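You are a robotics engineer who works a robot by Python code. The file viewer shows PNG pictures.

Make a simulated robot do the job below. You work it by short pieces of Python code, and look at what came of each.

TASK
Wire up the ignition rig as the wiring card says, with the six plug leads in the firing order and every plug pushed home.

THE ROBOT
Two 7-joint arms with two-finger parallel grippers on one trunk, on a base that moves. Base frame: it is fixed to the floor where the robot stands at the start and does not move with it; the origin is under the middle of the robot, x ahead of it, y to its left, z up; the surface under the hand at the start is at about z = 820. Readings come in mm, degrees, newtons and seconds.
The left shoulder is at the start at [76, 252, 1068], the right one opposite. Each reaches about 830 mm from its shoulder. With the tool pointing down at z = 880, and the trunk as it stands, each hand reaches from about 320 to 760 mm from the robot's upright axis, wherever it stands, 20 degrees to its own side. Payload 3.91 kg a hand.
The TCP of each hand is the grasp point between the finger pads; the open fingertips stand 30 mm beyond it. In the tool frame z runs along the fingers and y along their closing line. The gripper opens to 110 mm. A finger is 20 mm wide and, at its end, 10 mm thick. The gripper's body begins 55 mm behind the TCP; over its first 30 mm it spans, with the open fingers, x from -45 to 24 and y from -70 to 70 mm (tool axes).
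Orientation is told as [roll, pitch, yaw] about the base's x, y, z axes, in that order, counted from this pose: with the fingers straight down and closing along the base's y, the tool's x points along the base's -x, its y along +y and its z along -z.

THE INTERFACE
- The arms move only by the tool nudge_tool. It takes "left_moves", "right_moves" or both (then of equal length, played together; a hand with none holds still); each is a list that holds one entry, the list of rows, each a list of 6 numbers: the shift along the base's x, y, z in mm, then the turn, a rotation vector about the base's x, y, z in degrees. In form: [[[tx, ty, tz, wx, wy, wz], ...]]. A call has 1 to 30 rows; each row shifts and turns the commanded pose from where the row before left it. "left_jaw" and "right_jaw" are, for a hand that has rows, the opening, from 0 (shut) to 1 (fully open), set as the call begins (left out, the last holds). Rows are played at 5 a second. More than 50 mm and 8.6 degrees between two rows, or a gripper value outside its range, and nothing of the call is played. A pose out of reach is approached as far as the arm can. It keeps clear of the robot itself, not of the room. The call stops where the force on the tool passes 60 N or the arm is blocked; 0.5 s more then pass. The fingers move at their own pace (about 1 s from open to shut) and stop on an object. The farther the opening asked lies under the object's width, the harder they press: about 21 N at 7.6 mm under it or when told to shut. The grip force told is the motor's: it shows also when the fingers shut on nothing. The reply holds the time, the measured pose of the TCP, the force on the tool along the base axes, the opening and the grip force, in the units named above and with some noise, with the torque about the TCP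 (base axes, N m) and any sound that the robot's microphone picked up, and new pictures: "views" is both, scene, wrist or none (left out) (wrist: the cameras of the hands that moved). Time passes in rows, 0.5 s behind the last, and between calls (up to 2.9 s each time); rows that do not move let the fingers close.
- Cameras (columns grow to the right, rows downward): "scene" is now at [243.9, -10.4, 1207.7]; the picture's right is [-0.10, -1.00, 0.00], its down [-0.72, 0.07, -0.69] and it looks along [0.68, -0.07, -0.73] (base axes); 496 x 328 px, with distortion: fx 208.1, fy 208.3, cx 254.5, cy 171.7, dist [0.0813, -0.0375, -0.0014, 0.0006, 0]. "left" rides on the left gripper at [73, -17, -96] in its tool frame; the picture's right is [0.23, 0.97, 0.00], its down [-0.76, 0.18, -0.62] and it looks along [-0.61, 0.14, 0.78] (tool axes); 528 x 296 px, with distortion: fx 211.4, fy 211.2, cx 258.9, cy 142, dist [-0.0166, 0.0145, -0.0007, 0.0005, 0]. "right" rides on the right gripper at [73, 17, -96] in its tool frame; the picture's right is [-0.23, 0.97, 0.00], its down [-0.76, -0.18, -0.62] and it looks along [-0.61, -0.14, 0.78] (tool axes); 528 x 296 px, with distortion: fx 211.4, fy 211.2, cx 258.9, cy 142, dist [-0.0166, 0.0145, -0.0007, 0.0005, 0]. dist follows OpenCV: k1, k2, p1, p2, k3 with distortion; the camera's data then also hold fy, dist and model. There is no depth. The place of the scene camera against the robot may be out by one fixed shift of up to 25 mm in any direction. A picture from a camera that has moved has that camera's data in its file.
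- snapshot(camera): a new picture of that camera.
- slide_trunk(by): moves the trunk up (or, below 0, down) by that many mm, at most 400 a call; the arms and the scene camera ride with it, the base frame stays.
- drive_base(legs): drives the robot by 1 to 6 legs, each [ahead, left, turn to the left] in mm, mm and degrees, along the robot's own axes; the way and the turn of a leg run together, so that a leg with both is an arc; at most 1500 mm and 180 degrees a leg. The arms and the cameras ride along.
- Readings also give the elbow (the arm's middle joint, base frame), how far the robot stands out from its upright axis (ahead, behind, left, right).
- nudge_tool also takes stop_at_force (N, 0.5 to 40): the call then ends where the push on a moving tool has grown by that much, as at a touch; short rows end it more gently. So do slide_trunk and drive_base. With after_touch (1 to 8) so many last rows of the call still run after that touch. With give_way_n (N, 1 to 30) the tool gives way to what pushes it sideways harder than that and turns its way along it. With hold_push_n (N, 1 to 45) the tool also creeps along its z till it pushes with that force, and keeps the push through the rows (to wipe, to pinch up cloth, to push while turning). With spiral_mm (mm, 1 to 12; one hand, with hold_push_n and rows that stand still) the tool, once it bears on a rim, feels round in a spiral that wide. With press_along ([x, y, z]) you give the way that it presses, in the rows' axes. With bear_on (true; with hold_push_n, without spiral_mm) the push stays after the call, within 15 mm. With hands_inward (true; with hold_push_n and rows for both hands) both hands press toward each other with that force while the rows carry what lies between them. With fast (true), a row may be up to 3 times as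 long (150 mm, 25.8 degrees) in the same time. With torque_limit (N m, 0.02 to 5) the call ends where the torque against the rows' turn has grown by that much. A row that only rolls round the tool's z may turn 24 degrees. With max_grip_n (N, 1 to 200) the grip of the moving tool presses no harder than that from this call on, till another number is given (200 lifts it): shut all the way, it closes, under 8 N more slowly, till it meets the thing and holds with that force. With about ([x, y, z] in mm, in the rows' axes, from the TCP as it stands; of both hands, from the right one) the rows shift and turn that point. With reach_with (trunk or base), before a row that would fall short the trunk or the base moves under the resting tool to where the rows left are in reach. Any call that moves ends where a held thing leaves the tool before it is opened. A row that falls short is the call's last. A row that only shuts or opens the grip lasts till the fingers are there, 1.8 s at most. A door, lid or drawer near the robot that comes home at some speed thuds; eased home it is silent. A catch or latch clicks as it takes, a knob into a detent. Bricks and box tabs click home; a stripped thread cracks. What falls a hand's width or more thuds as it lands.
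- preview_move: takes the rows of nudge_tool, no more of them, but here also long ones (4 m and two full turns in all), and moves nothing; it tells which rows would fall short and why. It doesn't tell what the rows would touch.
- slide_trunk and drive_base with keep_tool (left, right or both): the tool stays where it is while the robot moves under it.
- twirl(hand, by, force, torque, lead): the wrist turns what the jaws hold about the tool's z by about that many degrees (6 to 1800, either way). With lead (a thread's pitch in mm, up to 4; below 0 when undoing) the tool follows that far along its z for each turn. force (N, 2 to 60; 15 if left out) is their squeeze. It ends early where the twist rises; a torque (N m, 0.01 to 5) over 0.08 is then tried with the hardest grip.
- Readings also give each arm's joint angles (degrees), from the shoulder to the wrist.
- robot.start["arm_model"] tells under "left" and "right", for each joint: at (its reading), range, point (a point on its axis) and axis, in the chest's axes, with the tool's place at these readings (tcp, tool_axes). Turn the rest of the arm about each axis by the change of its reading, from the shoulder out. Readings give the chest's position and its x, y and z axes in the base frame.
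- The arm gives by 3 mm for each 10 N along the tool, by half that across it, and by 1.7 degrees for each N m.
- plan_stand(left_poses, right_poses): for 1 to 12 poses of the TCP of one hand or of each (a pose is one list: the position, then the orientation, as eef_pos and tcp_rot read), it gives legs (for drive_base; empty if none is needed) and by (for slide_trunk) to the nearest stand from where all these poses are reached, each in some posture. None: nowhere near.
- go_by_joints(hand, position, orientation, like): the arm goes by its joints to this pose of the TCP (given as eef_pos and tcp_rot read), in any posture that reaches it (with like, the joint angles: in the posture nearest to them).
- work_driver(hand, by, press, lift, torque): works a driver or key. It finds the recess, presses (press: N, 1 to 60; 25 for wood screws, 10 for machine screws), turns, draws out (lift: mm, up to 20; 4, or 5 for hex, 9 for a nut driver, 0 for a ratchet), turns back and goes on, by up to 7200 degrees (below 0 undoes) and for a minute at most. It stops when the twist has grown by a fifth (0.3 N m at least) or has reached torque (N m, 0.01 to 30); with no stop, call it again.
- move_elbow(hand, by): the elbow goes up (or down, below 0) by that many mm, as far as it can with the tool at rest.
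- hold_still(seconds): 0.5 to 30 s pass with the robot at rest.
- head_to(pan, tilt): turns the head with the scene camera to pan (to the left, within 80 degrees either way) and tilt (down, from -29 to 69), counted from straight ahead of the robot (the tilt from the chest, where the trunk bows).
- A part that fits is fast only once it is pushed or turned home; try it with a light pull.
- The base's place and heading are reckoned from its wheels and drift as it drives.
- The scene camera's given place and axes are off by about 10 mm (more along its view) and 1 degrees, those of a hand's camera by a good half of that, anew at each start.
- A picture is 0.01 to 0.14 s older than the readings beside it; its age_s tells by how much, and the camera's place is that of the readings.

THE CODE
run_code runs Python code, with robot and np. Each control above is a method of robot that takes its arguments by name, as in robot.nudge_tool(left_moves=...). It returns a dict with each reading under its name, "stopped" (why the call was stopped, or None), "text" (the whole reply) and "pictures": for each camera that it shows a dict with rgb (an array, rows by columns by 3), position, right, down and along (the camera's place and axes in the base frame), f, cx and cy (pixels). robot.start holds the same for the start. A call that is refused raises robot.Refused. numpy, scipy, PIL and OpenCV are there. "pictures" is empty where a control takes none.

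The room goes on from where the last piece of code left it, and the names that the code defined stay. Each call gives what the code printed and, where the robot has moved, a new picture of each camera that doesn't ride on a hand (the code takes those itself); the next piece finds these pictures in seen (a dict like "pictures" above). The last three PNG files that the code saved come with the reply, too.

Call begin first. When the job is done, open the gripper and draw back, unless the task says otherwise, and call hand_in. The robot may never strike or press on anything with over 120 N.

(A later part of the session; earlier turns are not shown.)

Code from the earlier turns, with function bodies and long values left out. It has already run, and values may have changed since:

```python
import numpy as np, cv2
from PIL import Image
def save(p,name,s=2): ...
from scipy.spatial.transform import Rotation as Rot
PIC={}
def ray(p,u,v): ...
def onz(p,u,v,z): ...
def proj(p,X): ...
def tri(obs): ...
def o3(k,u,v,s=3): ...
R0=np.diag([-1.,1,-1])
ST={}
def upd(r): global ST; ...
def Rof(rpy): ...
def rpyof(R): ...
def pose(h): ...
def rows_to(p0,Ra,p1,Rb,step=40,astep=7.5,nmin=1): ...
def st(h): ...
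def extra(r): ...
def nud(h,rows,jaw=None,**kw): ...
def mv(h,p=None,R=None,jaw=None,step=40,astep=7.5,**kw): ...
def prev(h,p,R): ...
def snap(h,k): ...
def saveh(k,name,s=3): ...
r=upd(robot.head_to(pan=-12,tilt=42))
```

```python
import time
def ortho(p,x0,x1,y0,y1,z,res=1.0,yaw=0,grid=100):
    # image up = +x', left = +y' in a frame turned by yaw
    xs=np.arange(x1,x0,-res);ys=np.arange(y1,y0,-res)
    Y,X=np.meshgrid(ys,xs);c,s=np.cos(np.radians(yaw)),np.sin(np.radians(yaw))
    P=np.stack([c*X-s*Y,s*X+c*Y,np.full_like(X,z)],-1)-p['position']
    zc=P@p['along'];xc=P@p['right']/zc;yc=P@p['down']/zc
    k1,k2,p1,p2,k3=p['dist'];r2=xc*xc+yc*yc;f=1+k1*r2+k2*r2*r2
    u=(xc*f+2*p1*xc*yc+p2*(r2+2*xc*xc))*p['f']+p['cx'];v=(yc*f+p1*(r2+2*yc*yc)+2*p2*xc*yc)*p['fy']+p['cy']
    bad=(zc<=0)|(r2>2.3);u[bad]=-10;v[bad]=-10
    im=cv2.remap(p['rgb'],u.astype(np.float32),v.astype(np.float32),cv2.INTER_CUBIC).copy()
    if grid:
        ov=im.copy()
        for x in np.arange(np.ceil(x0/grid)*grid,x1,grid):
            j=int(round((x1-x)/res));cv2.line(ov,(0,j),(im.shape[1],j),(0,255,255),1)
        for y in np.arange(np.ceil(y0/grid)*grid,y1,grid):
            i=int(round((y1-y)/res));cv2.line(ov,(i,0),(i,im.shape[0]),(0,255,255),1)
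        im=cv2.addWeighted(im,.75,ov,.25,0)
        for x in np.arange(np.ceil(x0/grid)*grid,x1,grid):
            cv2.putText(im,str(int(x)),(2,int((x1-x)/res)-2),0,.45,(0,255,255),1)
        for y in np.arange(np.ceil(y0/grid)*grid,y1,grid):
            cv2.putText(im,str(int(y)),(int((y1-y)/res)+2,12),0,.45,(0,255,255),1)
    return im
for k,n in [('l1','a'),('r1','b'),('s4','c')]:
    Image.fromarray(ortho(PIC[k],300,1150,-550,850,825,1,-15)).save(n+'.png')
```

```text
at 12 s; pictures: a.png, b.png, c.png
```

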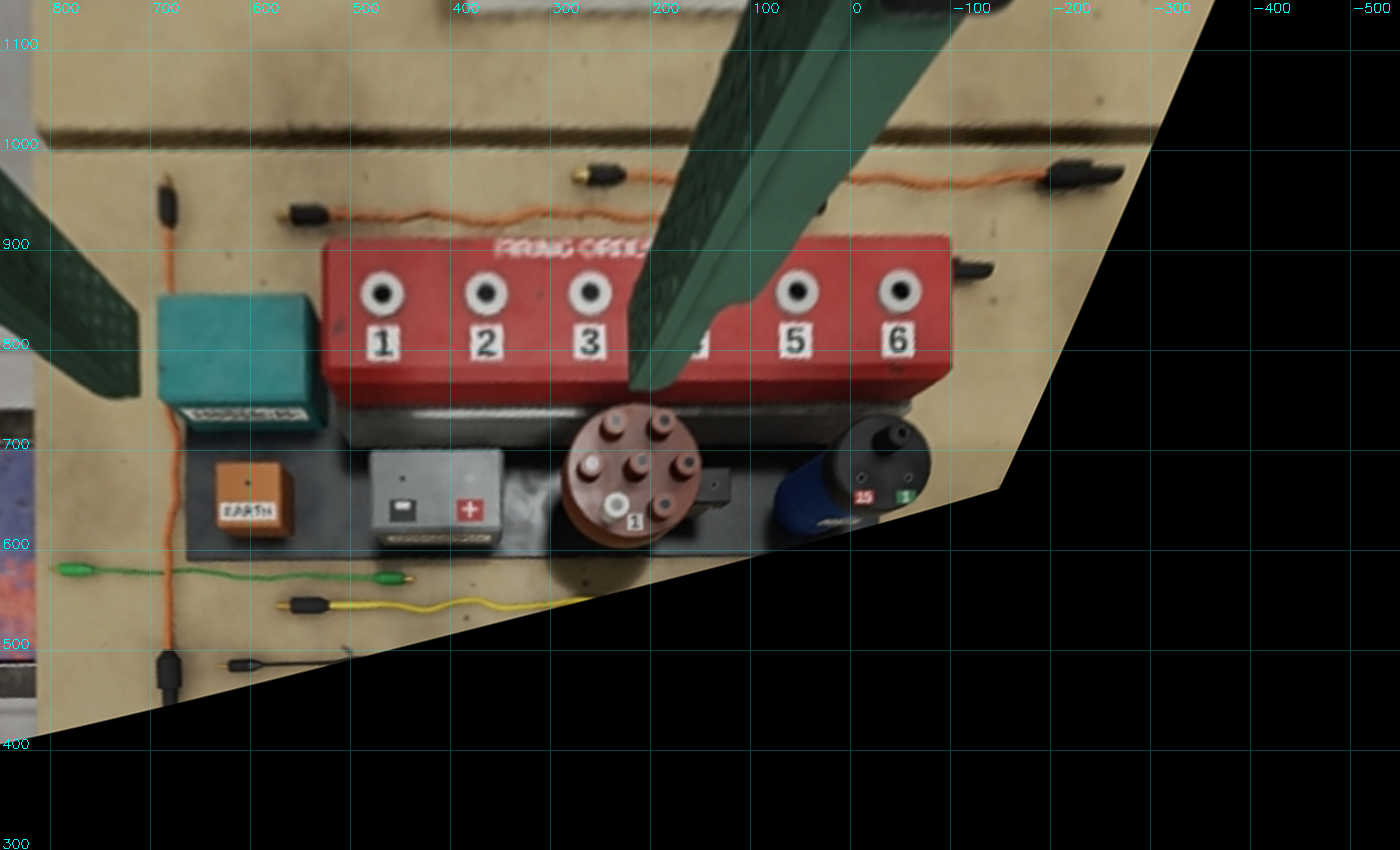

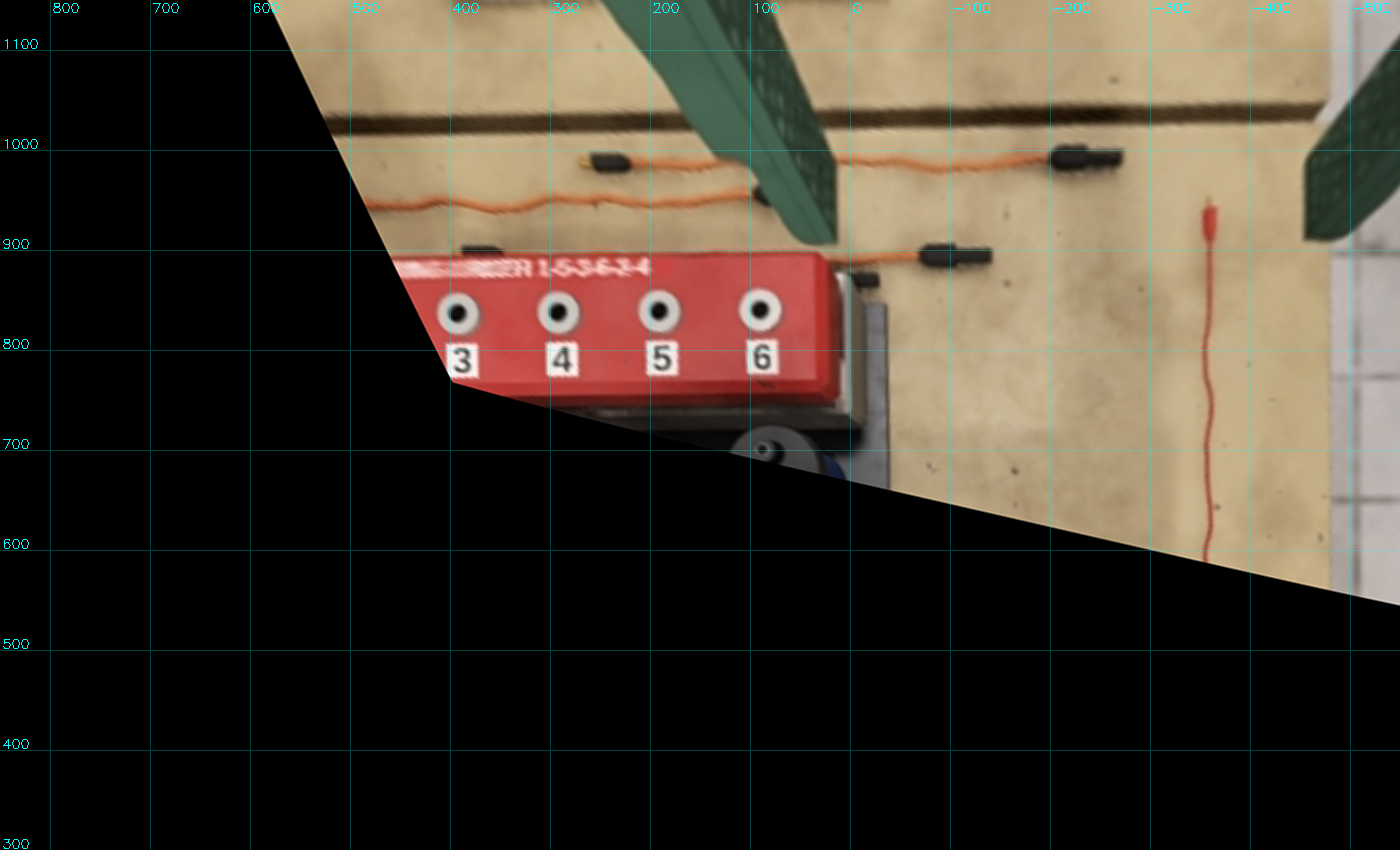

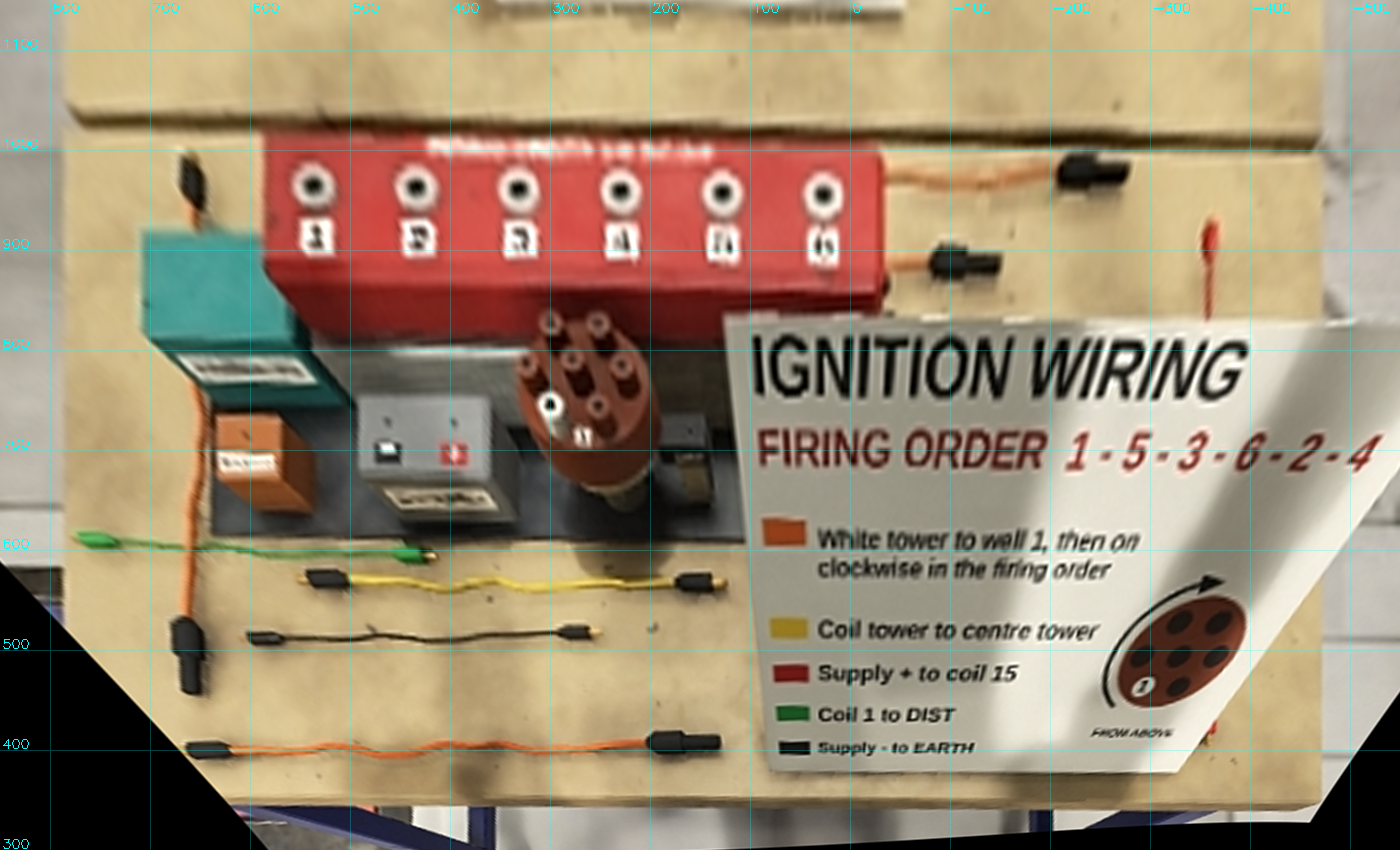

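```python
r=upd(robot.head_to(pan=0,tilt=69));snap('scene','s5');saveh('s5','a.png',2)
mv('left',[480,420,1200],[0,55,40]);st('left')
snap('left','l2');saveh('l2','b.png',2)
print(ST['stands out'])
```

```text
>> left hand out of reach, approached as far as the arm can: row 4 (row 4: joint 3, 6 at its end (1 is at the shoulder); short by 10.0 mm and 4.0 degrees) | left joints allow a turn about the tool's z of: [180.0, -160.0]
left pos [ 583.   289.8 1242.2] rot [-6.2 16.5  0.9] F [0.5 0.7 0.3] gap 110.2 gf 0.0 q [ 133   15 -128   26  136 -116   10] el [ 336  314 1350] stopped None
[686.0, 280.0, 392.0, 433.0]
at 15 s; pictures: scene, a.png, b.png
```

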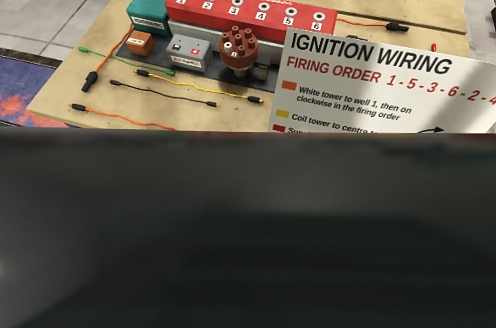

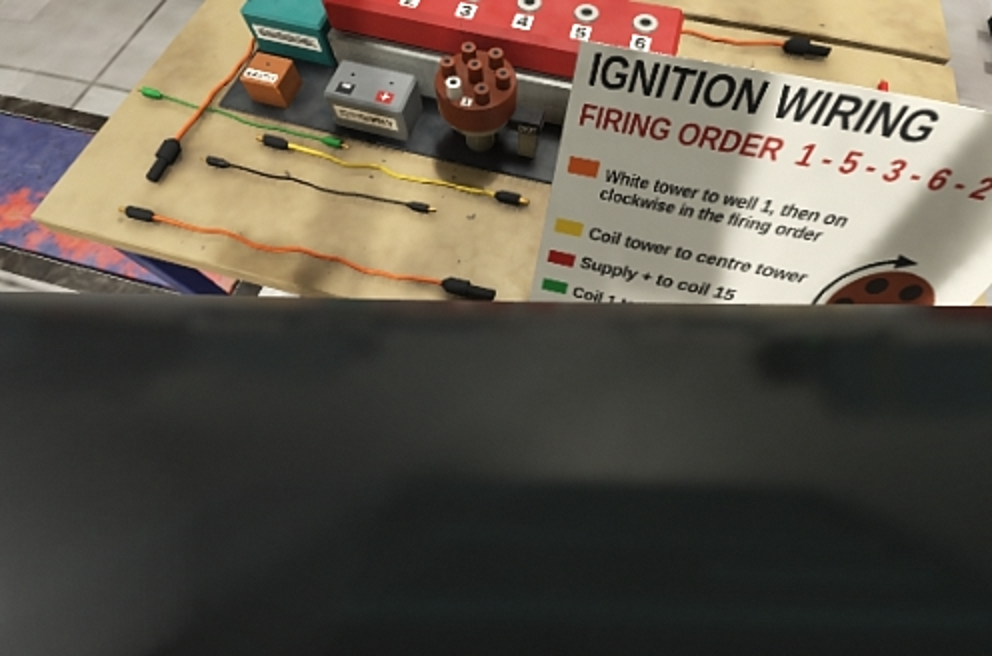

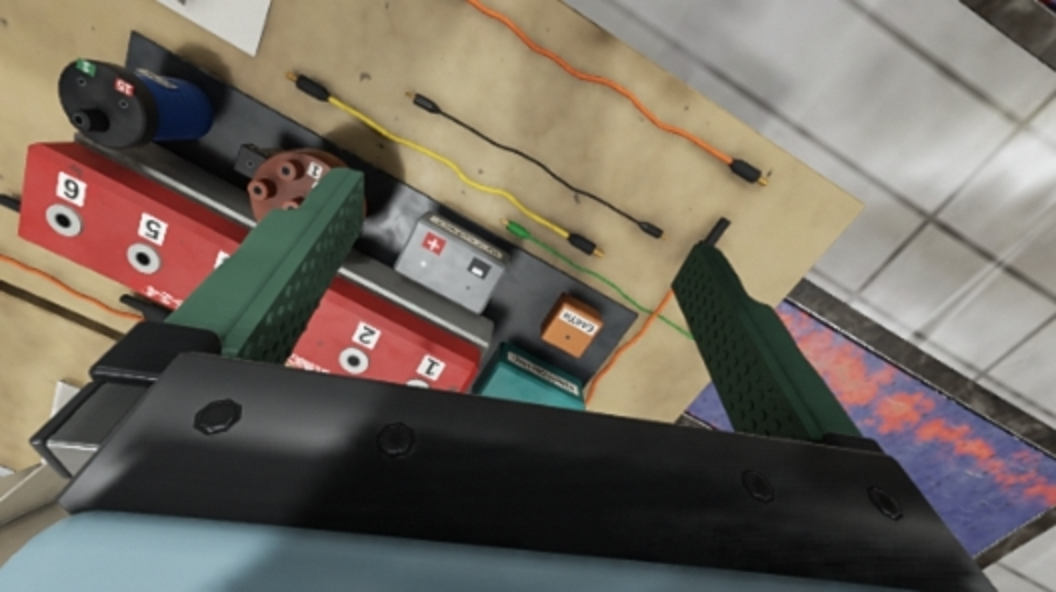

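```python
AM=robot.start['arm_model']
from scipy.optimize import least_squares
def rodr(a,t):
    K=np.array([[0,-a[2],a[1]],[a[2],0,-a[0]],[-a[1],a[0],0]]);return np.eye(3)+np.sin(t)*K+(1-np.cos(t))*K@K
MOD={}
for h in AM:
    m=AM[h];ax=np.array(m['axis'],float);ax/=np.linalg.norm(ax,axis=1)[:,None]
    U,_,V=np.linalg.svd(np.array(m['tool_axes'],float).T)
    MOD[h]=dict(at=np.array(m['at']),rng=np.array(m['range']),pt=np.array(m['point'],float),ax=ax,tcp=np.array(m['tcp'],float),R=U@V)
def chest(): return np.array(ST['chest position'],float),np.array(ST['chest axes'],float).T
def fk(h,q,ch=None):
    m=MOD[h];c,Rc=ch if ch is not None else chest()
    R=Rc.copy();t=c.copy();pts=[];axs=[]
    for i in range(7):
        pts.append(R@m['pt'][i]+t);axs.append(R@m['ax'][i])
        Ri=rodr(m['ax'][i],np.radians(q[i]-m['at'][i]))
        t=t+R@(m['pt'][i]-Ri@m['pt'][i]);R=R@Ri
    return R@m['tcp']+t,R@m['R'],np.array(pts),np.array(axs)
for h in ('left','right'):
    p,R,pts,axs=fk(h,ST[h+'_joint angles']);print(h,p,rpyof(R),pose(h)[0],ST[h+'_tcp_rot'],pts[3],ST[h+'_elbow'])
def ik(h,p,R,q0,ch=None,it=60,mg=3):
    m=MOD[h];lo=m['rng'][:,0]+mg;hi=m['rng'][:,1]-mg;lo=lo.copy();lo[3]=max(lo[3],12)
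    q=np.clip(np.array(q0,float),lo,hi)
    for k in range(it):
        pp,RR,pts,axs=fk(h,q,ch)
        e=np.r_[(p-pp)/300,Rot.from_matrix(R@RR.T).as_rotvec()]
        if np.abs(e).max()<1e-3:break
        J=np.vstack([np.cross(axs,pp-pts).T/300,axs.T])
        for rep in range(3):
            dq=J.T@np.linalg.solve(J@J.T+2e-3*np.eye(6),e)
            blk=((q<=lo+1e-6)&(dq<0))|((q>=hi-1e-6)&(dq>0))
            if not blk.any():break
            J[:,blk]=0
        dq=np.degrees(dq);dq*=min(1,25/max(1e-9,np.abs(dq).max()))
        q=np.clip(q+dq,lo,hi)
    return q,np.linalg.norm(e[:3])*300+np.degrees(np.linalg.norm(e[3:]))*3,pts
def iks(h,p,R,ch=None,n=20,seed=0):
    rs=np.random.RandomState(seed);m=MOD[h];out=[]
    for i in range(n):
        q,e,pts=ik(h,np.array(p,float),R,rs.uniform(m['rng'][:,0],m['rng'][:,1]),ch)
        if e<1.5: out.append((float(np.minimum(q-m['rng'][:,0],m['rng'][:,1]-q).min()),q,pts))
    out.sort(key=lambda x:-x[0]);return out
def camR(h,look,up):
    # tool rotation so that hand camera looks along 'look' with picture-up near 'up'
    s=1 if h=='left' else -1
    al=np.array([-0.607,0.14*s,0.782]);dn=np.array([-0.762,0.179*s,-0.623]);rt=np.cross(dn,al)
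    l=np.array(look,float);l/=np.linalg.norm(l);d=-np.array(up,float);d-=l*(d@l);d/=np.linalg.norm(d)
    M=np.stack([np.cross(d,l),d,l],1)@np.stack([rt,dn,al],1).T
    U,_,V=np.linalg.svd(M);return U@V
t=time.time()
for up in ([0,0,1],[0,0,-1],[1,0,0],[-1,0,0]):
    R=camR('left',[-.1,-.7,-.7],up)
    o=iks('left',[200,640,1100],R);print(up,rpyof(R),[(round(a),np.round(q).astype(int).tolist(),np.round(pts[3]).tolist()) for a,q,pts in o[:3]])
print(time.time()-t)
```

```text
left [ 582.5  289.8 1242.2] [-6.1 16.4  0.8] [ 583.   289.8 1242.2] [-6.2, 16.5, 0.9] [ 336.6  316.3 1347.4] [335.9, 313.9, 1350.5]
right [ 600.  -334.6 1279.4] [ -0.1   0.1 -14.7] [ 600.  -335.1 1280.4] [-0.1, 0.0, -14.7] [ 317.7 -371.8 1351.2] [318.1, -370.0, 1352.9]
[0, 0, 1] [-64.5  75.5  16.6] []
[0, 0, -1] [   1.7   -6.6 -111.3] [(27, [126, 18, 88, 102, -111, -88, 130], [326.0, 381.0, 1321.0]), (26, [76, 121, -64, 102, -69, 88, 53], [-85.0, 550.0, 1304.0]), (25, [79, 120, -65, 102, -70, 90, 53], [-86.0, 552.0, 1296.0])]
[1, 0, 0] [  45.5   32.2 -165.5] [(21, [126, 125, -94, 87, -48, 94, -30], [-120.0, 541.0, 1159.0]), (17, [-49, 55, 85, 87, -51, 96, -29], [-116.0, 540.0, 1146.0]), (15, [7, 132, -80, 87, 39, 87, -101], [77.0, 519.0, 1413.0])]
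[-1, 0, 0] [-57.6  18.7 -42.6] [(7, [126, 31, 113, 66, 14, 108, 61], [296.0, 446.0, 1295.0]), (7, [125, 31, 112, 66, 15, 108, 61], [298.0, 445.0, 1293.0]), (6, [123, 30, 110, 66, 17, 109, 59], [302.0, 442.0, 1285.0])]
1.9341559410095215
at 15 s; pictures: none, as the robot has not moved
```

```python
def gj(h,p,R,like=None):
    R=np.array(R,float);rpy=R if R.shape==(3,) else rpyof(R)
    kw={} if like is None else dict(like=[float(x) for x in like])
    r=upd(robot.go_by_joints(hand=h,position=[float(x) for x in p],orientation=[float(x) for x in rpy],**kw));extra(r);st(h);return r
gj('left',[200,640,1200],camR('left',[0,-.75,-.66],[0,0,-1]))
snap('left','l3');Image.fromarray(PIC['l3']['rgb'][::-1,::-1]).resize((1584,888),Image.BICUBIC).save('a.png')
print(ST['stands out'])
```

```text
left pos [ 199.1  639.4 1201.1] rot [   2.7   -9.6 -103.4] F [-0.7  0.8  0.2] gap 110.2 gf 0.0 q [ 53 131 -47  93 -49  90  51] el [ -65  515 1393] stopped None
[647.0, 280.0, 760.0, 433.0]
at 22 s; pictures: scene, a.png
```

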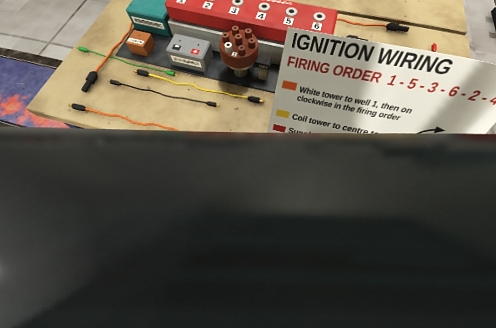

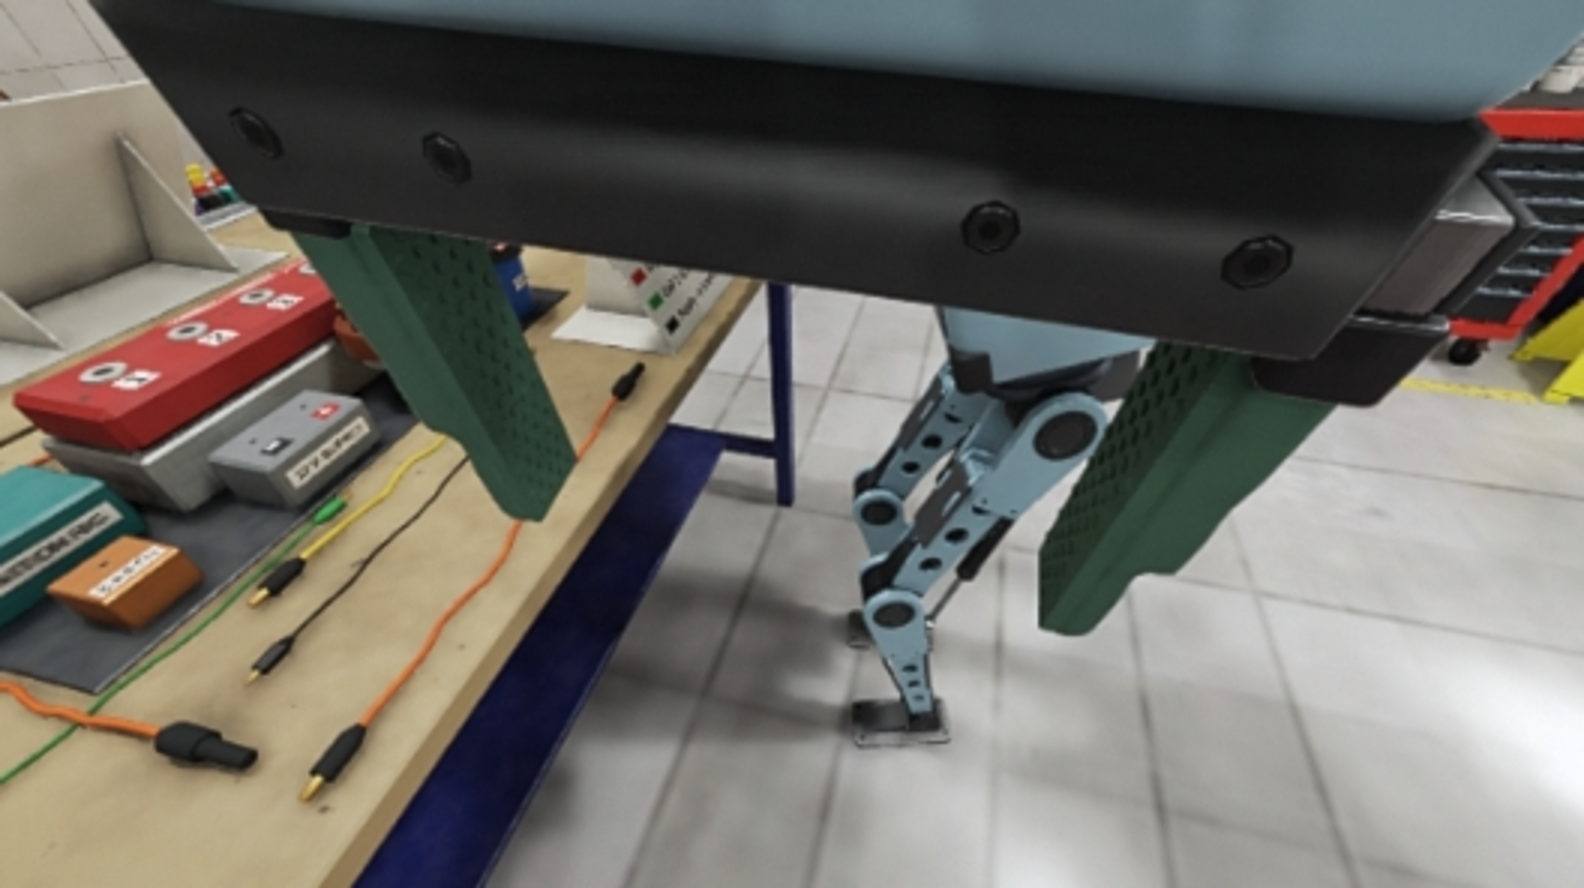

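```python
def ony(p,u,v,y):
    o,d=ray(p,u,v); return o+d*(y-o[1])/d[1]
def f3(k,u,v,s=3): return (PIC[k],527-((u+.5)/s-.5),295-((v+.5)/s-.5))
for n,u,v,y in [('belly',936,310,60),('belly2',948,355,60),('knee',860,590,110),('knee r',853,490,-110),('toe',853,715,110),('hip',1065,440,180)]:
    print(n,ony(*f3('l3',u,v),y))
Rz=lambda a:Rot.from_euler('z',a,degrees=True).as_matrix()
for n,u,v,z in [('leg foot',787,503,0),('shelf corner',725,450,150),('shelf corner',725,450,200),('shelf corner',725,450,250),('shelf e',485,885,200),('edge',340,860,820),('edge',745,280,820)]:
    print(n,Rz(15)@onz(*f3('l3',u,v),z))
upd(robot.head_to(pan=0,tilt=40))
```

```text
belly [ 49.5  60.  924.9]
belly2 [ 26.9  60.  863.7]
knee [117.9 110.  460.8]
knee r [ 117.  -110.   468.6]
toe [111.  110.   48.6]
hip [-89.8 180.  826.8]
leg foot [ 391.  -455.4    0. ]
shelf corner [ 568.2 -467.5  150. ]
shelf corner [ 543.3 -413.5  200. ]
shelf corner [ 518.4 -359.6  250. ]
shelf e [539.8 604.4 200. ]
edge [332.2 702.2 820. ]
edge [ 352.8 -154.9  820. ]
at 23 s; pictures: scene
```

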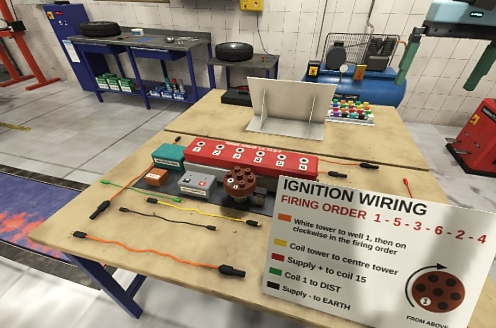

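```python
EP=[np.array([15.,0,0])]   # per stand: base->W (theta, tx, ty)
def TW(e=-1): a=EP[e]; return Rz(a[0]),np.array([a[1],a[2],0.])
def poseb(h): return np.array(ST[h+'_eef_pos'],float),Rof(ST[h+'_tcp_rot'])
def pose(h):
    R,t=TW();p,Rt=poseb(h);return R@p+t,R@Rt
def chest():
    R,t=TW();return R@np.array(ST['chest position'],float)+t,R@np.array(ST['chest axes'],float).T
def basew():
    R,t=TW();b=ST['robot x, y, heading'];p=R@np.array([b[0],b[1],0])+t;return np.array([p[0],p[1],b[2]+EP[-1][0]])
def force(h): return TW()[0]@np.array(ST[h+'_force'])
def torque(h): return TW()[0]@np.array(ST[h+'_ft_torque'])
def st(h):
    p,R=pose(h)
    print(h,'pos',p,'rot',rpyof(R),'F',force(h),'gap',ST[h+'_finger_gap'],'gf',ST[h+'_grasp_force'],'q',np.round(ST[h+'_joint angles']).astype(int),'stopped',ST.get('stopped'))
def extra(r):
    keys=('clock','left_','right_','trunk travel','robot x','stands out','chest','head pan','left joints allow','right joints allow')
    L=[l for l in r['text'].split('\n') if l and not l.startswith(keys)]
    if L: print('   >>',' | '.join(L))
def tob(rows):
    R=TW()[0].T;return [[float(x) for x in np.r_[R@np.array(r[:3]),R@np.array(r[3:])]] for r in rows]
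def nud2(rows,jaw={},**kw):
    n=max(len(v) for v in rows.values());r=None
    for k in ('press_along','about'):
        if k in kw: kw[k]=[float(x) for x in TW()[0].T@np.array(kw[k],float)]
    for i in range(0,n,30):
        a={}
        for h,v in rows.items():
            v=list(v)+[[0]*6]*(n-len(v));a[h+'_moves']=[tob(v[i:i+30])]
            if jaw.get(h) is not None:a[h+'_jaw']=float(jaw[h])
        r=upd(robot.nudge_tool(**a,**kw));extra(r)
        if r['stopped'] or 'out of reach' in r['text']:break
    return r
def nud(h,rows,jaw=None,**kw): return nud2({h:rows},{h:jaw},**kw)
def asR(R):
    R=np.array(R,float);return Rof(R) if R.shape==(3,) else R
def prev(h,p,R):
    p0,Ra=pose(h)
    r=robot.preview_move(**{h+'_moves':[tob(rows_to(p0,Ra,p,asR(R),45,8))[:30]]});print(r['text']);return r
def gj(h,p,R,like=None):
    Rw,t=TW();pb=Rw.T@(np.array(p,float)-t);rpy=rpyof(Rw.T@asR(R))
    kw={} if like is None else dict(like=[float(x) for x in like])
    r=upd(robot.go_by_joints(hand=h,position=[float(x) for x in pb],orientation=[float(x) for x in rpy],**kw));extra(r);st(h);return r
# nominal hand camera mounts (tool frame), from the start data
CAM={}
for h,k in (('left','l0'),('right','r0')):
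    p=PIC[k];t=np.array(robot.start[h+'_eef_pos']);R=Rof(robot.start[h+'_tcp_rot'])
    M=R.T@np.stack([p['right'],p['down'],p['along']],1);U,_,V=np.linalg.svd(M)
    CAM[h]=dict(c=np.array([73.,-17 if h=='left' else 17,-96]),R=U@V);print(h,R.T@(p['position']-t),np.round(CAM[h]['R'],3).tolist())
CAM0={h:dict(c=CAM[h]['c'].copy(),R=CAM[h]['R'].copy()) for h in CAM}
def setcam(p):
    R,t=TW(p['ep'])
    if 'hand' in p:
        c=CAM[p['hand']];p['tcp']=R@p['tcpb']+t;p['R']=R@p['Rb']
        p['position']=p['tcp']+p['R']@c['c'];M=p['R']@c['R']
    else:
        p['position']=R@p['posb']+t;M=R@p['Mb']
    p['right'],p['down'],p['along']=M.T
    return p
def still(s=0.5): r=upd(robot.hold_still(seconds=s));extra(r);return r
def snap(h,k):
    r=robot.snapshot(camera=h);p=dict(r['pictures'][h]);p['ep']=len(EP)-1
    p['posb']=np.array(p['position']);p['Mb']=np.stack([p['right'],p['down'],p['along']],1)
    if h!='scene':
        p['tcpb'],p['Rb']=poseb(h);p['hand']=h;p['gap']=ST[h+'_finger_gap']
    p['poses']={g:poseb(g) for g in ('left','right')}
    PIC[k]=setcam(p);return p
def drive(u,v,hd=0,**kw):
    b=basew();legs=[]
    if abs(hd-b[2])>1: legs.append([0,0,float(hd-b[2])]);h2=hd
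    else:h2=b[2]
    d=Rz(-h2)@np.array([u-b[0],v-b[1],0]);legs.append([float(d[0]),float(d[1]),0])
    r=upd(robot.drive_base(legs=legs,**kw));extra(r);EP.append(EP[-1].copy());print('base',basew(),r['stopped']);return r
drive(100,330,0);st('left');st('right');print(chest())
upd(robot.head_to(pan=0,tilt=45))
```

```text
left [ 73. -18. -95.] [[0.23, -0.762, -0.605], [0.973, 0.179, 0.143], [-0.001, -0.622, 0.783]]
right [ 73.6  18.5 -96.5] [[-0.225, -0.76, -0.61], [0.974, -0.178, -0.139], [-0.003, -0.625, 0.78]]
base [100.9 339.4  -0.7] None
left pos [ 310.6  975.5 1198.9] rot [   2.4   -9.8 -104. ] F [-0.   0.8 -0.3] gap 110.2 gf 0.1 q [ 52 131 -47  93 -49  90  51] stopped None
right pos [ 699.1   -0.8 1280.3] rot [ -0.1   0.2 -15.4] F [ 0.2  0.6 -1. ] gap 110.3 gf 0.1 q [ 133   26  -96   39  -79  112 -152] stopped None
(array([ 119.2,  338.7, 1223. ]), array([[ 1. ,  0. ,  0.3],
       [-0. ,  1. , -0. ],
       [-0.3, -0. ,  1. ]]))
at 29 s; pictures: scene
```

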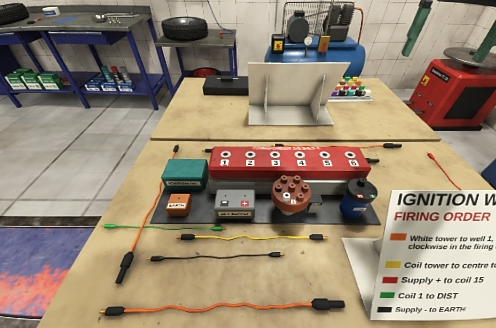

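```python
np.set_printoptions(precision=1,suppress=True,linewidth=200)
def show_ik(h,p,R,n=25,k=4,ch=None):
    o=iks(h,p,asR(R),ch=ch,n=n)
    for a,q,pts in o[:k]: print('  ',h,round(a),np.round(q).astype(int).tolist(),'elbow',np.round(pts[3]),'wrist',np.round(pts[5]))
    if not o: print('  ',h,'none')
    return o
o1=show_ik('right',[560,260,1130],[0,-30,0],k=8)
for up in ([0,0,-1],[0,0,1],[1,0,0],[-1,0,0]):
    R=camR('left',[0,-1,-.3],up);c=np.array([500,640,1260]);p=c-R@CAM['left']['c'];print(up,p,rpyof(R))
    show_ik('left',p,R)
```

```text
right 16 [109, 27, -78, 118, -112, 99, -94] elbow [ 443.  -42. 1237.] wrist [ 465.  260. 1295.]
   right 13 [107, 26, -75, 118, 66, -102, 85] elbow [ 445.  -40. 1223.] wrist [ 465.  260. 1295.]
   right 7 [100, 25, -69, 118, -118, 108, -98] elbow [ 447.  -31. 1192.] wrist [ 465.  260. 1295.]
   right 6 [98, 24, -67, 118, -119, 109, -99] elbow [ 448.  -27. 1183.] wrist [ 465.  260. 1295.]
   right 5 [97, 23, -65, 118, -120, 110, -99] elbow [ 448.  -25. 1177.] wrist [ 465.  260. 1295.]
[0, 0, -1] [ 500.2  523.7 1223.9] [   9.1  -33.7 -105.8]
   left 24 [146, 60, -108, 115, -45, 69, 128] elbow [ 299.  862. 1331.] wrist [ 500.  632. 1380.]
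   left 24 [-24, 122, 60, 115, 140, -65, -57] elbow [ 288.  855. 1358.] wrist [ 500.  632. 1380.]
   left 17 [-9, 130, 39, 115, -26, 58, 111] elbow [ 265.  830. 1414.] wrist [ 500.  632. 1380.]
   left 11 [86, 44, -30, 115, 109, -104, -30] elbow [ 386.  809. 1154.] wrist [ 500.  632. 1380.]
[0, 0, 1] [ 499.8  523.  1226.1] [-150.4   64.7  -57.9]
   left 26 [38, 18, 9, 118, -56, 72, -55] elbow [284. 698. 935.] wrist [ 500.  699. 1155.]
   left 26 [40, 9, 15, 118, 117, -81, 131] elbow [298. 647. 928.] wrist [ 500.  699. 1155.]
   left 26 [37, 28, 2, 118, 133, -63, 118] elbow [272. 748. 953.] wrist [ 500.  699. 1155.]
   left 26 [43, 56, -21, 118, -14, 48, -93] elbow [ 256.  857. 1052.] wrist [ 500.  699. 1155.]
[1, 0, 0] [ 501.2  523.3 1225.2] [  76.    23.1 -145.9]
   left none
[-1, 0, 0] [ 498.8  523.4 1224.8] [-76.9  -2.5 -40.3]
   left 14 [78, 42, -36, 93, -32, 101, -151] elbow [ 384.  795. 1113.] wrist [ 617.  666. 1268.]
   left 13 [77, 40, -34, 93, -33, 102, -150] elbow [ 385.  789. 1106.] wrist [ 617.  666. 1268.]
   left 10 [74, 37, -28, 93, -36, 105, -146] elbow [ 389.  775. 1090.] wrist [ 617.  666. 1268.]
   left 9 [73, 35, -25, 93, -38, 106, -144] elbow [ 391.  767. 1084.] wrist [ 617.  666. 1268.]
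at 29 s; pictures: none, as the robot has not moved
```

```python
mv('right',[600,260,1170],[0,-30,0]);st('right')
R=camR('left',[0,-1,0],[0,0,1]);c=np.array([560,640,1230]);p=c-R@CAM['left']['c']
o=show_ik('left',p,R)
gj('left',p,R,o[0][1])
snap('left','g1');saveh('g1','a.png');snap('right','g2');saveh('g2','b.png')
```

```text
right pos [ 600.8  259.6 1168.7] rot [ -0.  -29.9   0.1] F [0.1 0.1 0.6] gap 110.3 gf 0.1 q [130  26 -94 108 -99  84 -98] stopped None
   left 38 [49, 42, -25, 106, -4, 51, -104] elbow [ 303.  803. 1010.] wrist [ 560.  667. 1112.]
   left 38 [67, 57, -55, 106, 25, 55, -128] elbow [ 314.  852. 1095.] wrist [ 560.  667. 1113.]
   left 38 [49, 42, -25, 106, -4, 51, -104] elbow [ 303.  803. 1010.] wrist [ 560.  667. 1113.]
   left 38 [45, 35, -16, 106, -17, 53, -92] elbow [301. 770. 980.] wrist [ 560.  667. 1113.]
Traceback (most recent call last):
  File "code13", line 5, in <module>
    gj('left',p,R,o[0][1])
    ~~^^^^^^^^^^^^^^^^^^^^
  File "code11", line 43, in gj
    r=upd(robot.go_by_joints(hand=h,position=[float(x) for x in pb],orientation=[float(x) for x in rpy],**kw));extra(r);st(h);return r
          ~~~~~~~~~~~~~~~~~~^^^^^^^^^^^^^^^^^^^^^^^^^^^^^^^^^^^^^^^^^^^^^^^^^^^^^^^^^^^^^^^^^^^^^^^^^^^^^^^^^
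Refused: it found no way there; nothing moved
at 31 s; pictures: scene
```

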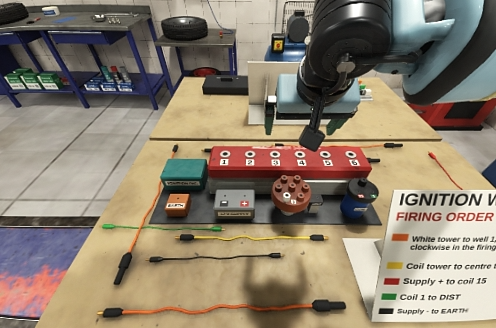

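```python
R=camR('left',[0,-1,-.1],[0,0,-1]);c=np.array([540,690,1190]);p=c-R@CAM['left']['c'];print(p,rpyof(R))
o=show_ik('left',p,R,n=40,k=10)
mv('left',p,R);st('left')
snap('left','g1');Image.fromarray(PIC['g1']['rgb'][::-1,::-1]).resize((1584,888),Image.BICUBIC).save('a.png')
snap('scene','g3');saveh('g3','b.png')
```

```text
[ 540.2  568.9 1176.7] [  13.2  -44.2 -108.5]
   left 24 [77, 55, -31, 109, -66, 91, 130] elbow [ 334.  853. 1132.] wrist [ 540.  705. 1309.]
   left 22 [75, 53, -28, 109, 113, -93, -49] elbow [ 338.  847. 1123.] wrist [ 540.  705. 1309.]
   left 22 [148, 65, -124, 109, -35, 62, 106] elbow [ 284.  878. 1308.] wrist [ 539.  705. 1309.]
   left 22 [75, 53, -28, 109, -67, 93, 131] elbow [ 338.  847. 1123.] wrist [ 540.  705. 1309.]
   left 14 [-25, 118, 47, 109, 150, -59, -78] elbow [ 281.  872. 1328.] wrist [ 540.  705. 1309.]
   left 10 [-20, 120, 40, 109, 154, -58, -82] elbow [ 279.  866. 1344.] wrist [ 540.  705. 1309.]
   left 8 [68, 40, -12, 109, 104, -107, -44] elbow [ 365.  798. 1073.] wrist [ 540.  705. 1309.]
   left 8 [68, 40, -11, 109, 104, -107, -44] elbow [ 365.  798. 1072.] wrist [ 540.  705. 1309.]
   left 6 [68, 38, -10, 109, -77, 109, 136] elbow [ 369.  790. 1067.] wrist [ 540.  705. 1309.]
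   left 5 [161, -17, 142, 109, -112, -95, -161] elbow [ 355.  508. 1459.] wrist [ 540.  705. 1309.]
left pos [ 538.3  569.8 1176.8] rot [  12.9  -44.6 -108.6] F [ 0.2  0.8 -0.5] gap 110.2 gf 0.0 q [ -6 131  21 109  -8  55  84] stopped None
at 34 s; pictures: scene, a.png, b.png
```

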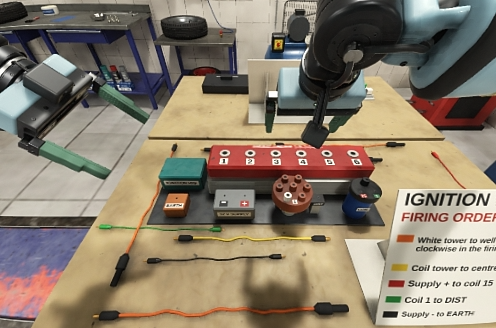

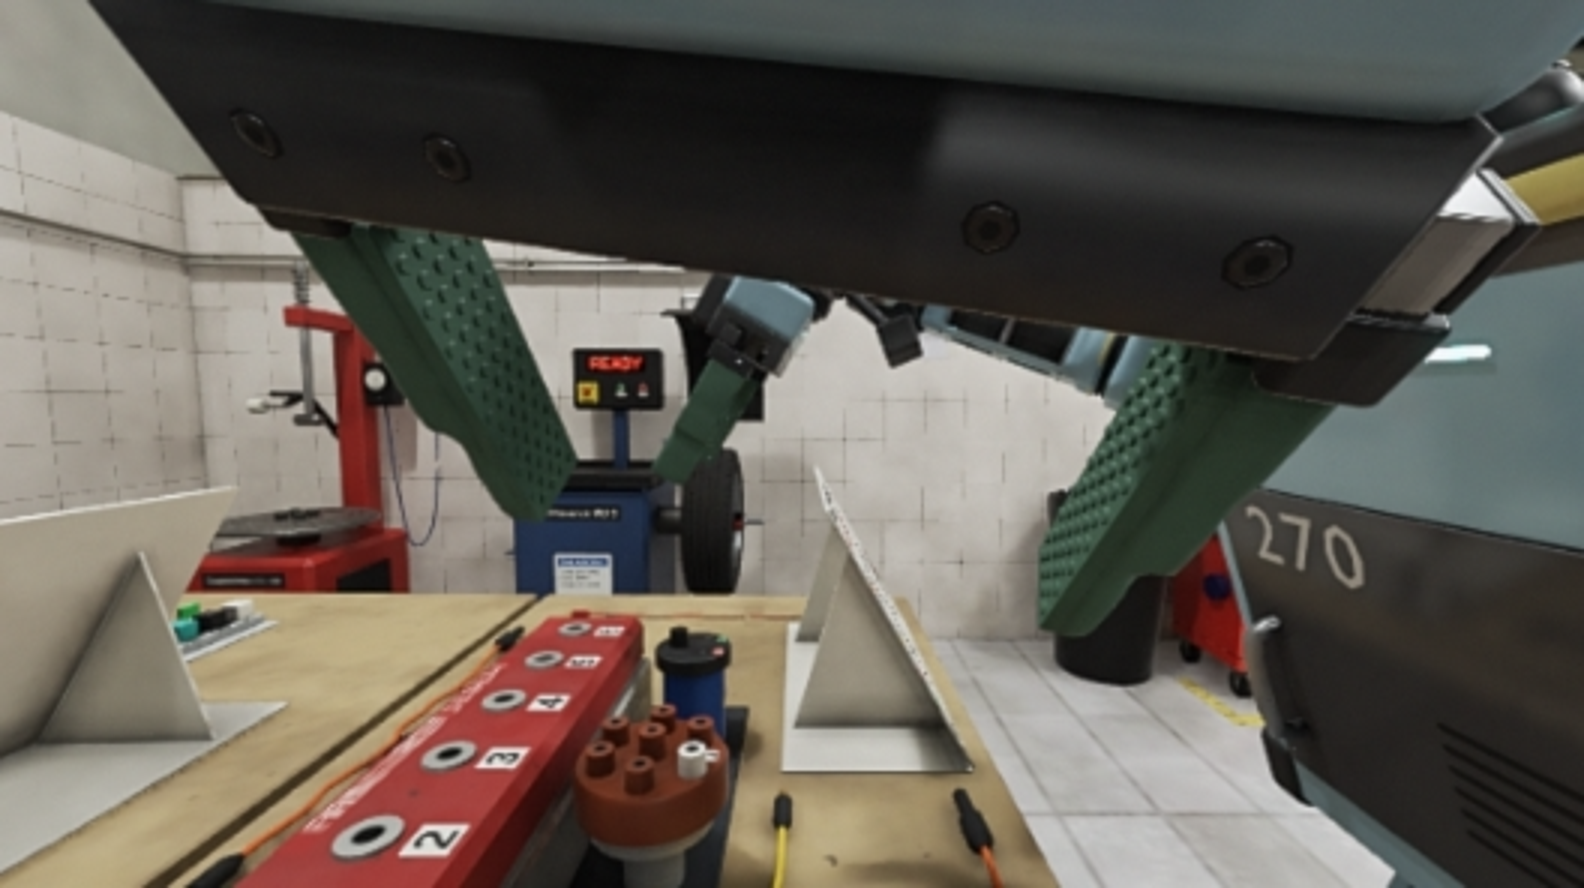

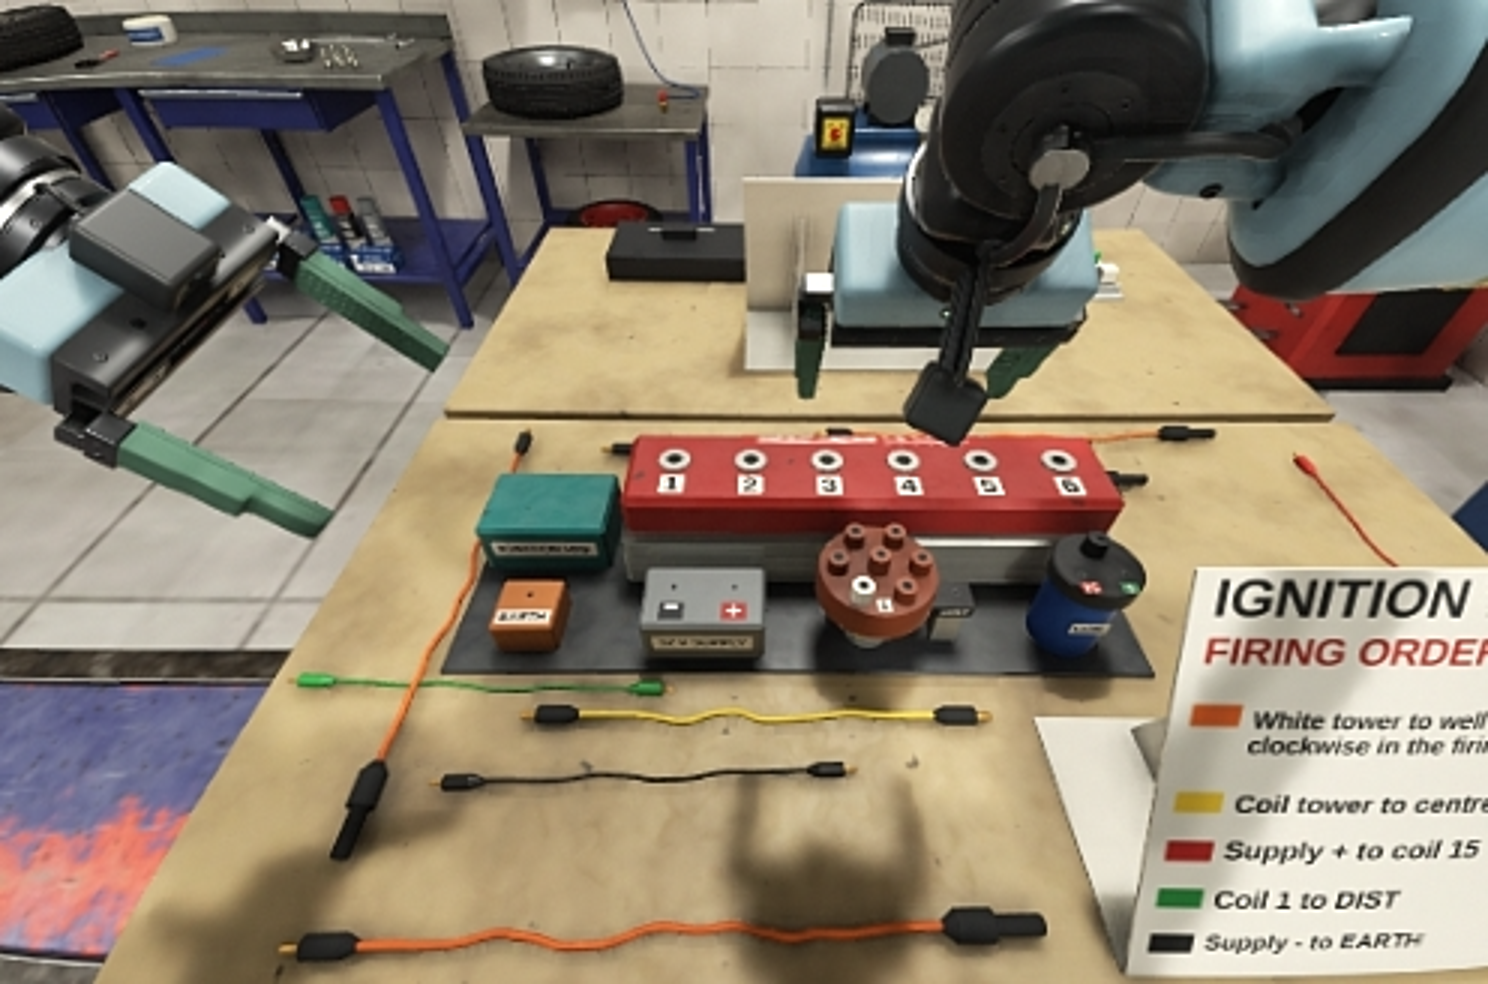

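```python
def warp(p,O,ex,ey,x0,x1,y0,y1,res=.5,grid=10,lab=None):
    # plane O + a*ex + b*ey ; a to the right, b downward
    xs=np.arange(x0,x1,res);ys=np.arange(y0,y1,res);A,B=np.meshgrid(xs,ys)
    P=np.array(O,float)+A[...,None]*np.array(ex,float)+B[...,None]*np.array(ey,float)-p['position']
    zc=P@p['along'];xc=P@p['right']/zc;yc=P@p['down']/zc
    k1,k2,p1,p2,k3=p['dist'];r2=xc*xc+yc*yc;f=1+k1*r2+k2*r2*r2
    u=(xc*f+2*p1*xc*yc+p2*(r2+2*xc*xc))*p['f']+p['cx'];v=(yc*f+p1*(r2+2*yc*yc)+2*p2*xc*yc)*p['fy']+p['cy']
    bad=(zc<=0)|(r2>2.6);u[bad]=-10;v[bad]=-10
    im=cv2.remap(p['rgb'],u.astype(np.float32),v.astype(np.float32),cv2.INTER_CUBIC).copy()
    if grid:
        ov=im.copy();X=np.arange(np.ceil(x0/grid)*grid,x1,grid);Y=np.arange(np.ceil(y0/grid)*grid,y1,grid)
        for x in X:i=int(round((x-x0)/res));cv2.line(ov,(i,0),(i,im.shape[0]),(0,255,255),1)
        for y in Y:j=int(round((y-y0)/res));cv2.line(ov,(0,j),(im.shape[1],j),(0,255,255),1)
        im=cv2.addWeighted(im,.75,ov,.25,0)
        for x in X:cv2.putText(im,str(int(x)),(int((x-x0)/res)+2,12),0,.4,(255,255,0),1)
        for y in Y:cv2.putText(im,str(int(y)),(2,int((y-y0)/res)-2),0,.4,(255,255,0),1)
    return im
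def sv(im,n): Image.fromarray(im).save(n)
p,R=pose('left');mv('left',p+[0,-30,130]);st('left')
mv('right',[600,260,1120]);st('right')
snap('left','g1');saveh('g1','a.png',2)
p,R=pose('right');sv(warp(PIC['g1'],p,R[:,0],R[:,2],-140,160,-280,60,.4,20),'b.png')
```

```text
left pos [ 541.9  538.9 1307.4] rot [  12.8  -44.4 -108.5] F [ 0.2  0.8 -0.8] gap 110.2 gf 0.1 q [  1 137  32  97  -4  70  97] stopped None
right pos [ 601.4  261.2 1121.8] rot [ -0.  -29.9   0.1] F [-0.9  0.1  0.1] gap 110.3 gf 0.0 q [ 129   27  -95  112 -103   84  -95] stopped None
at 37 s; pictures: scene, a.png, b.png
```

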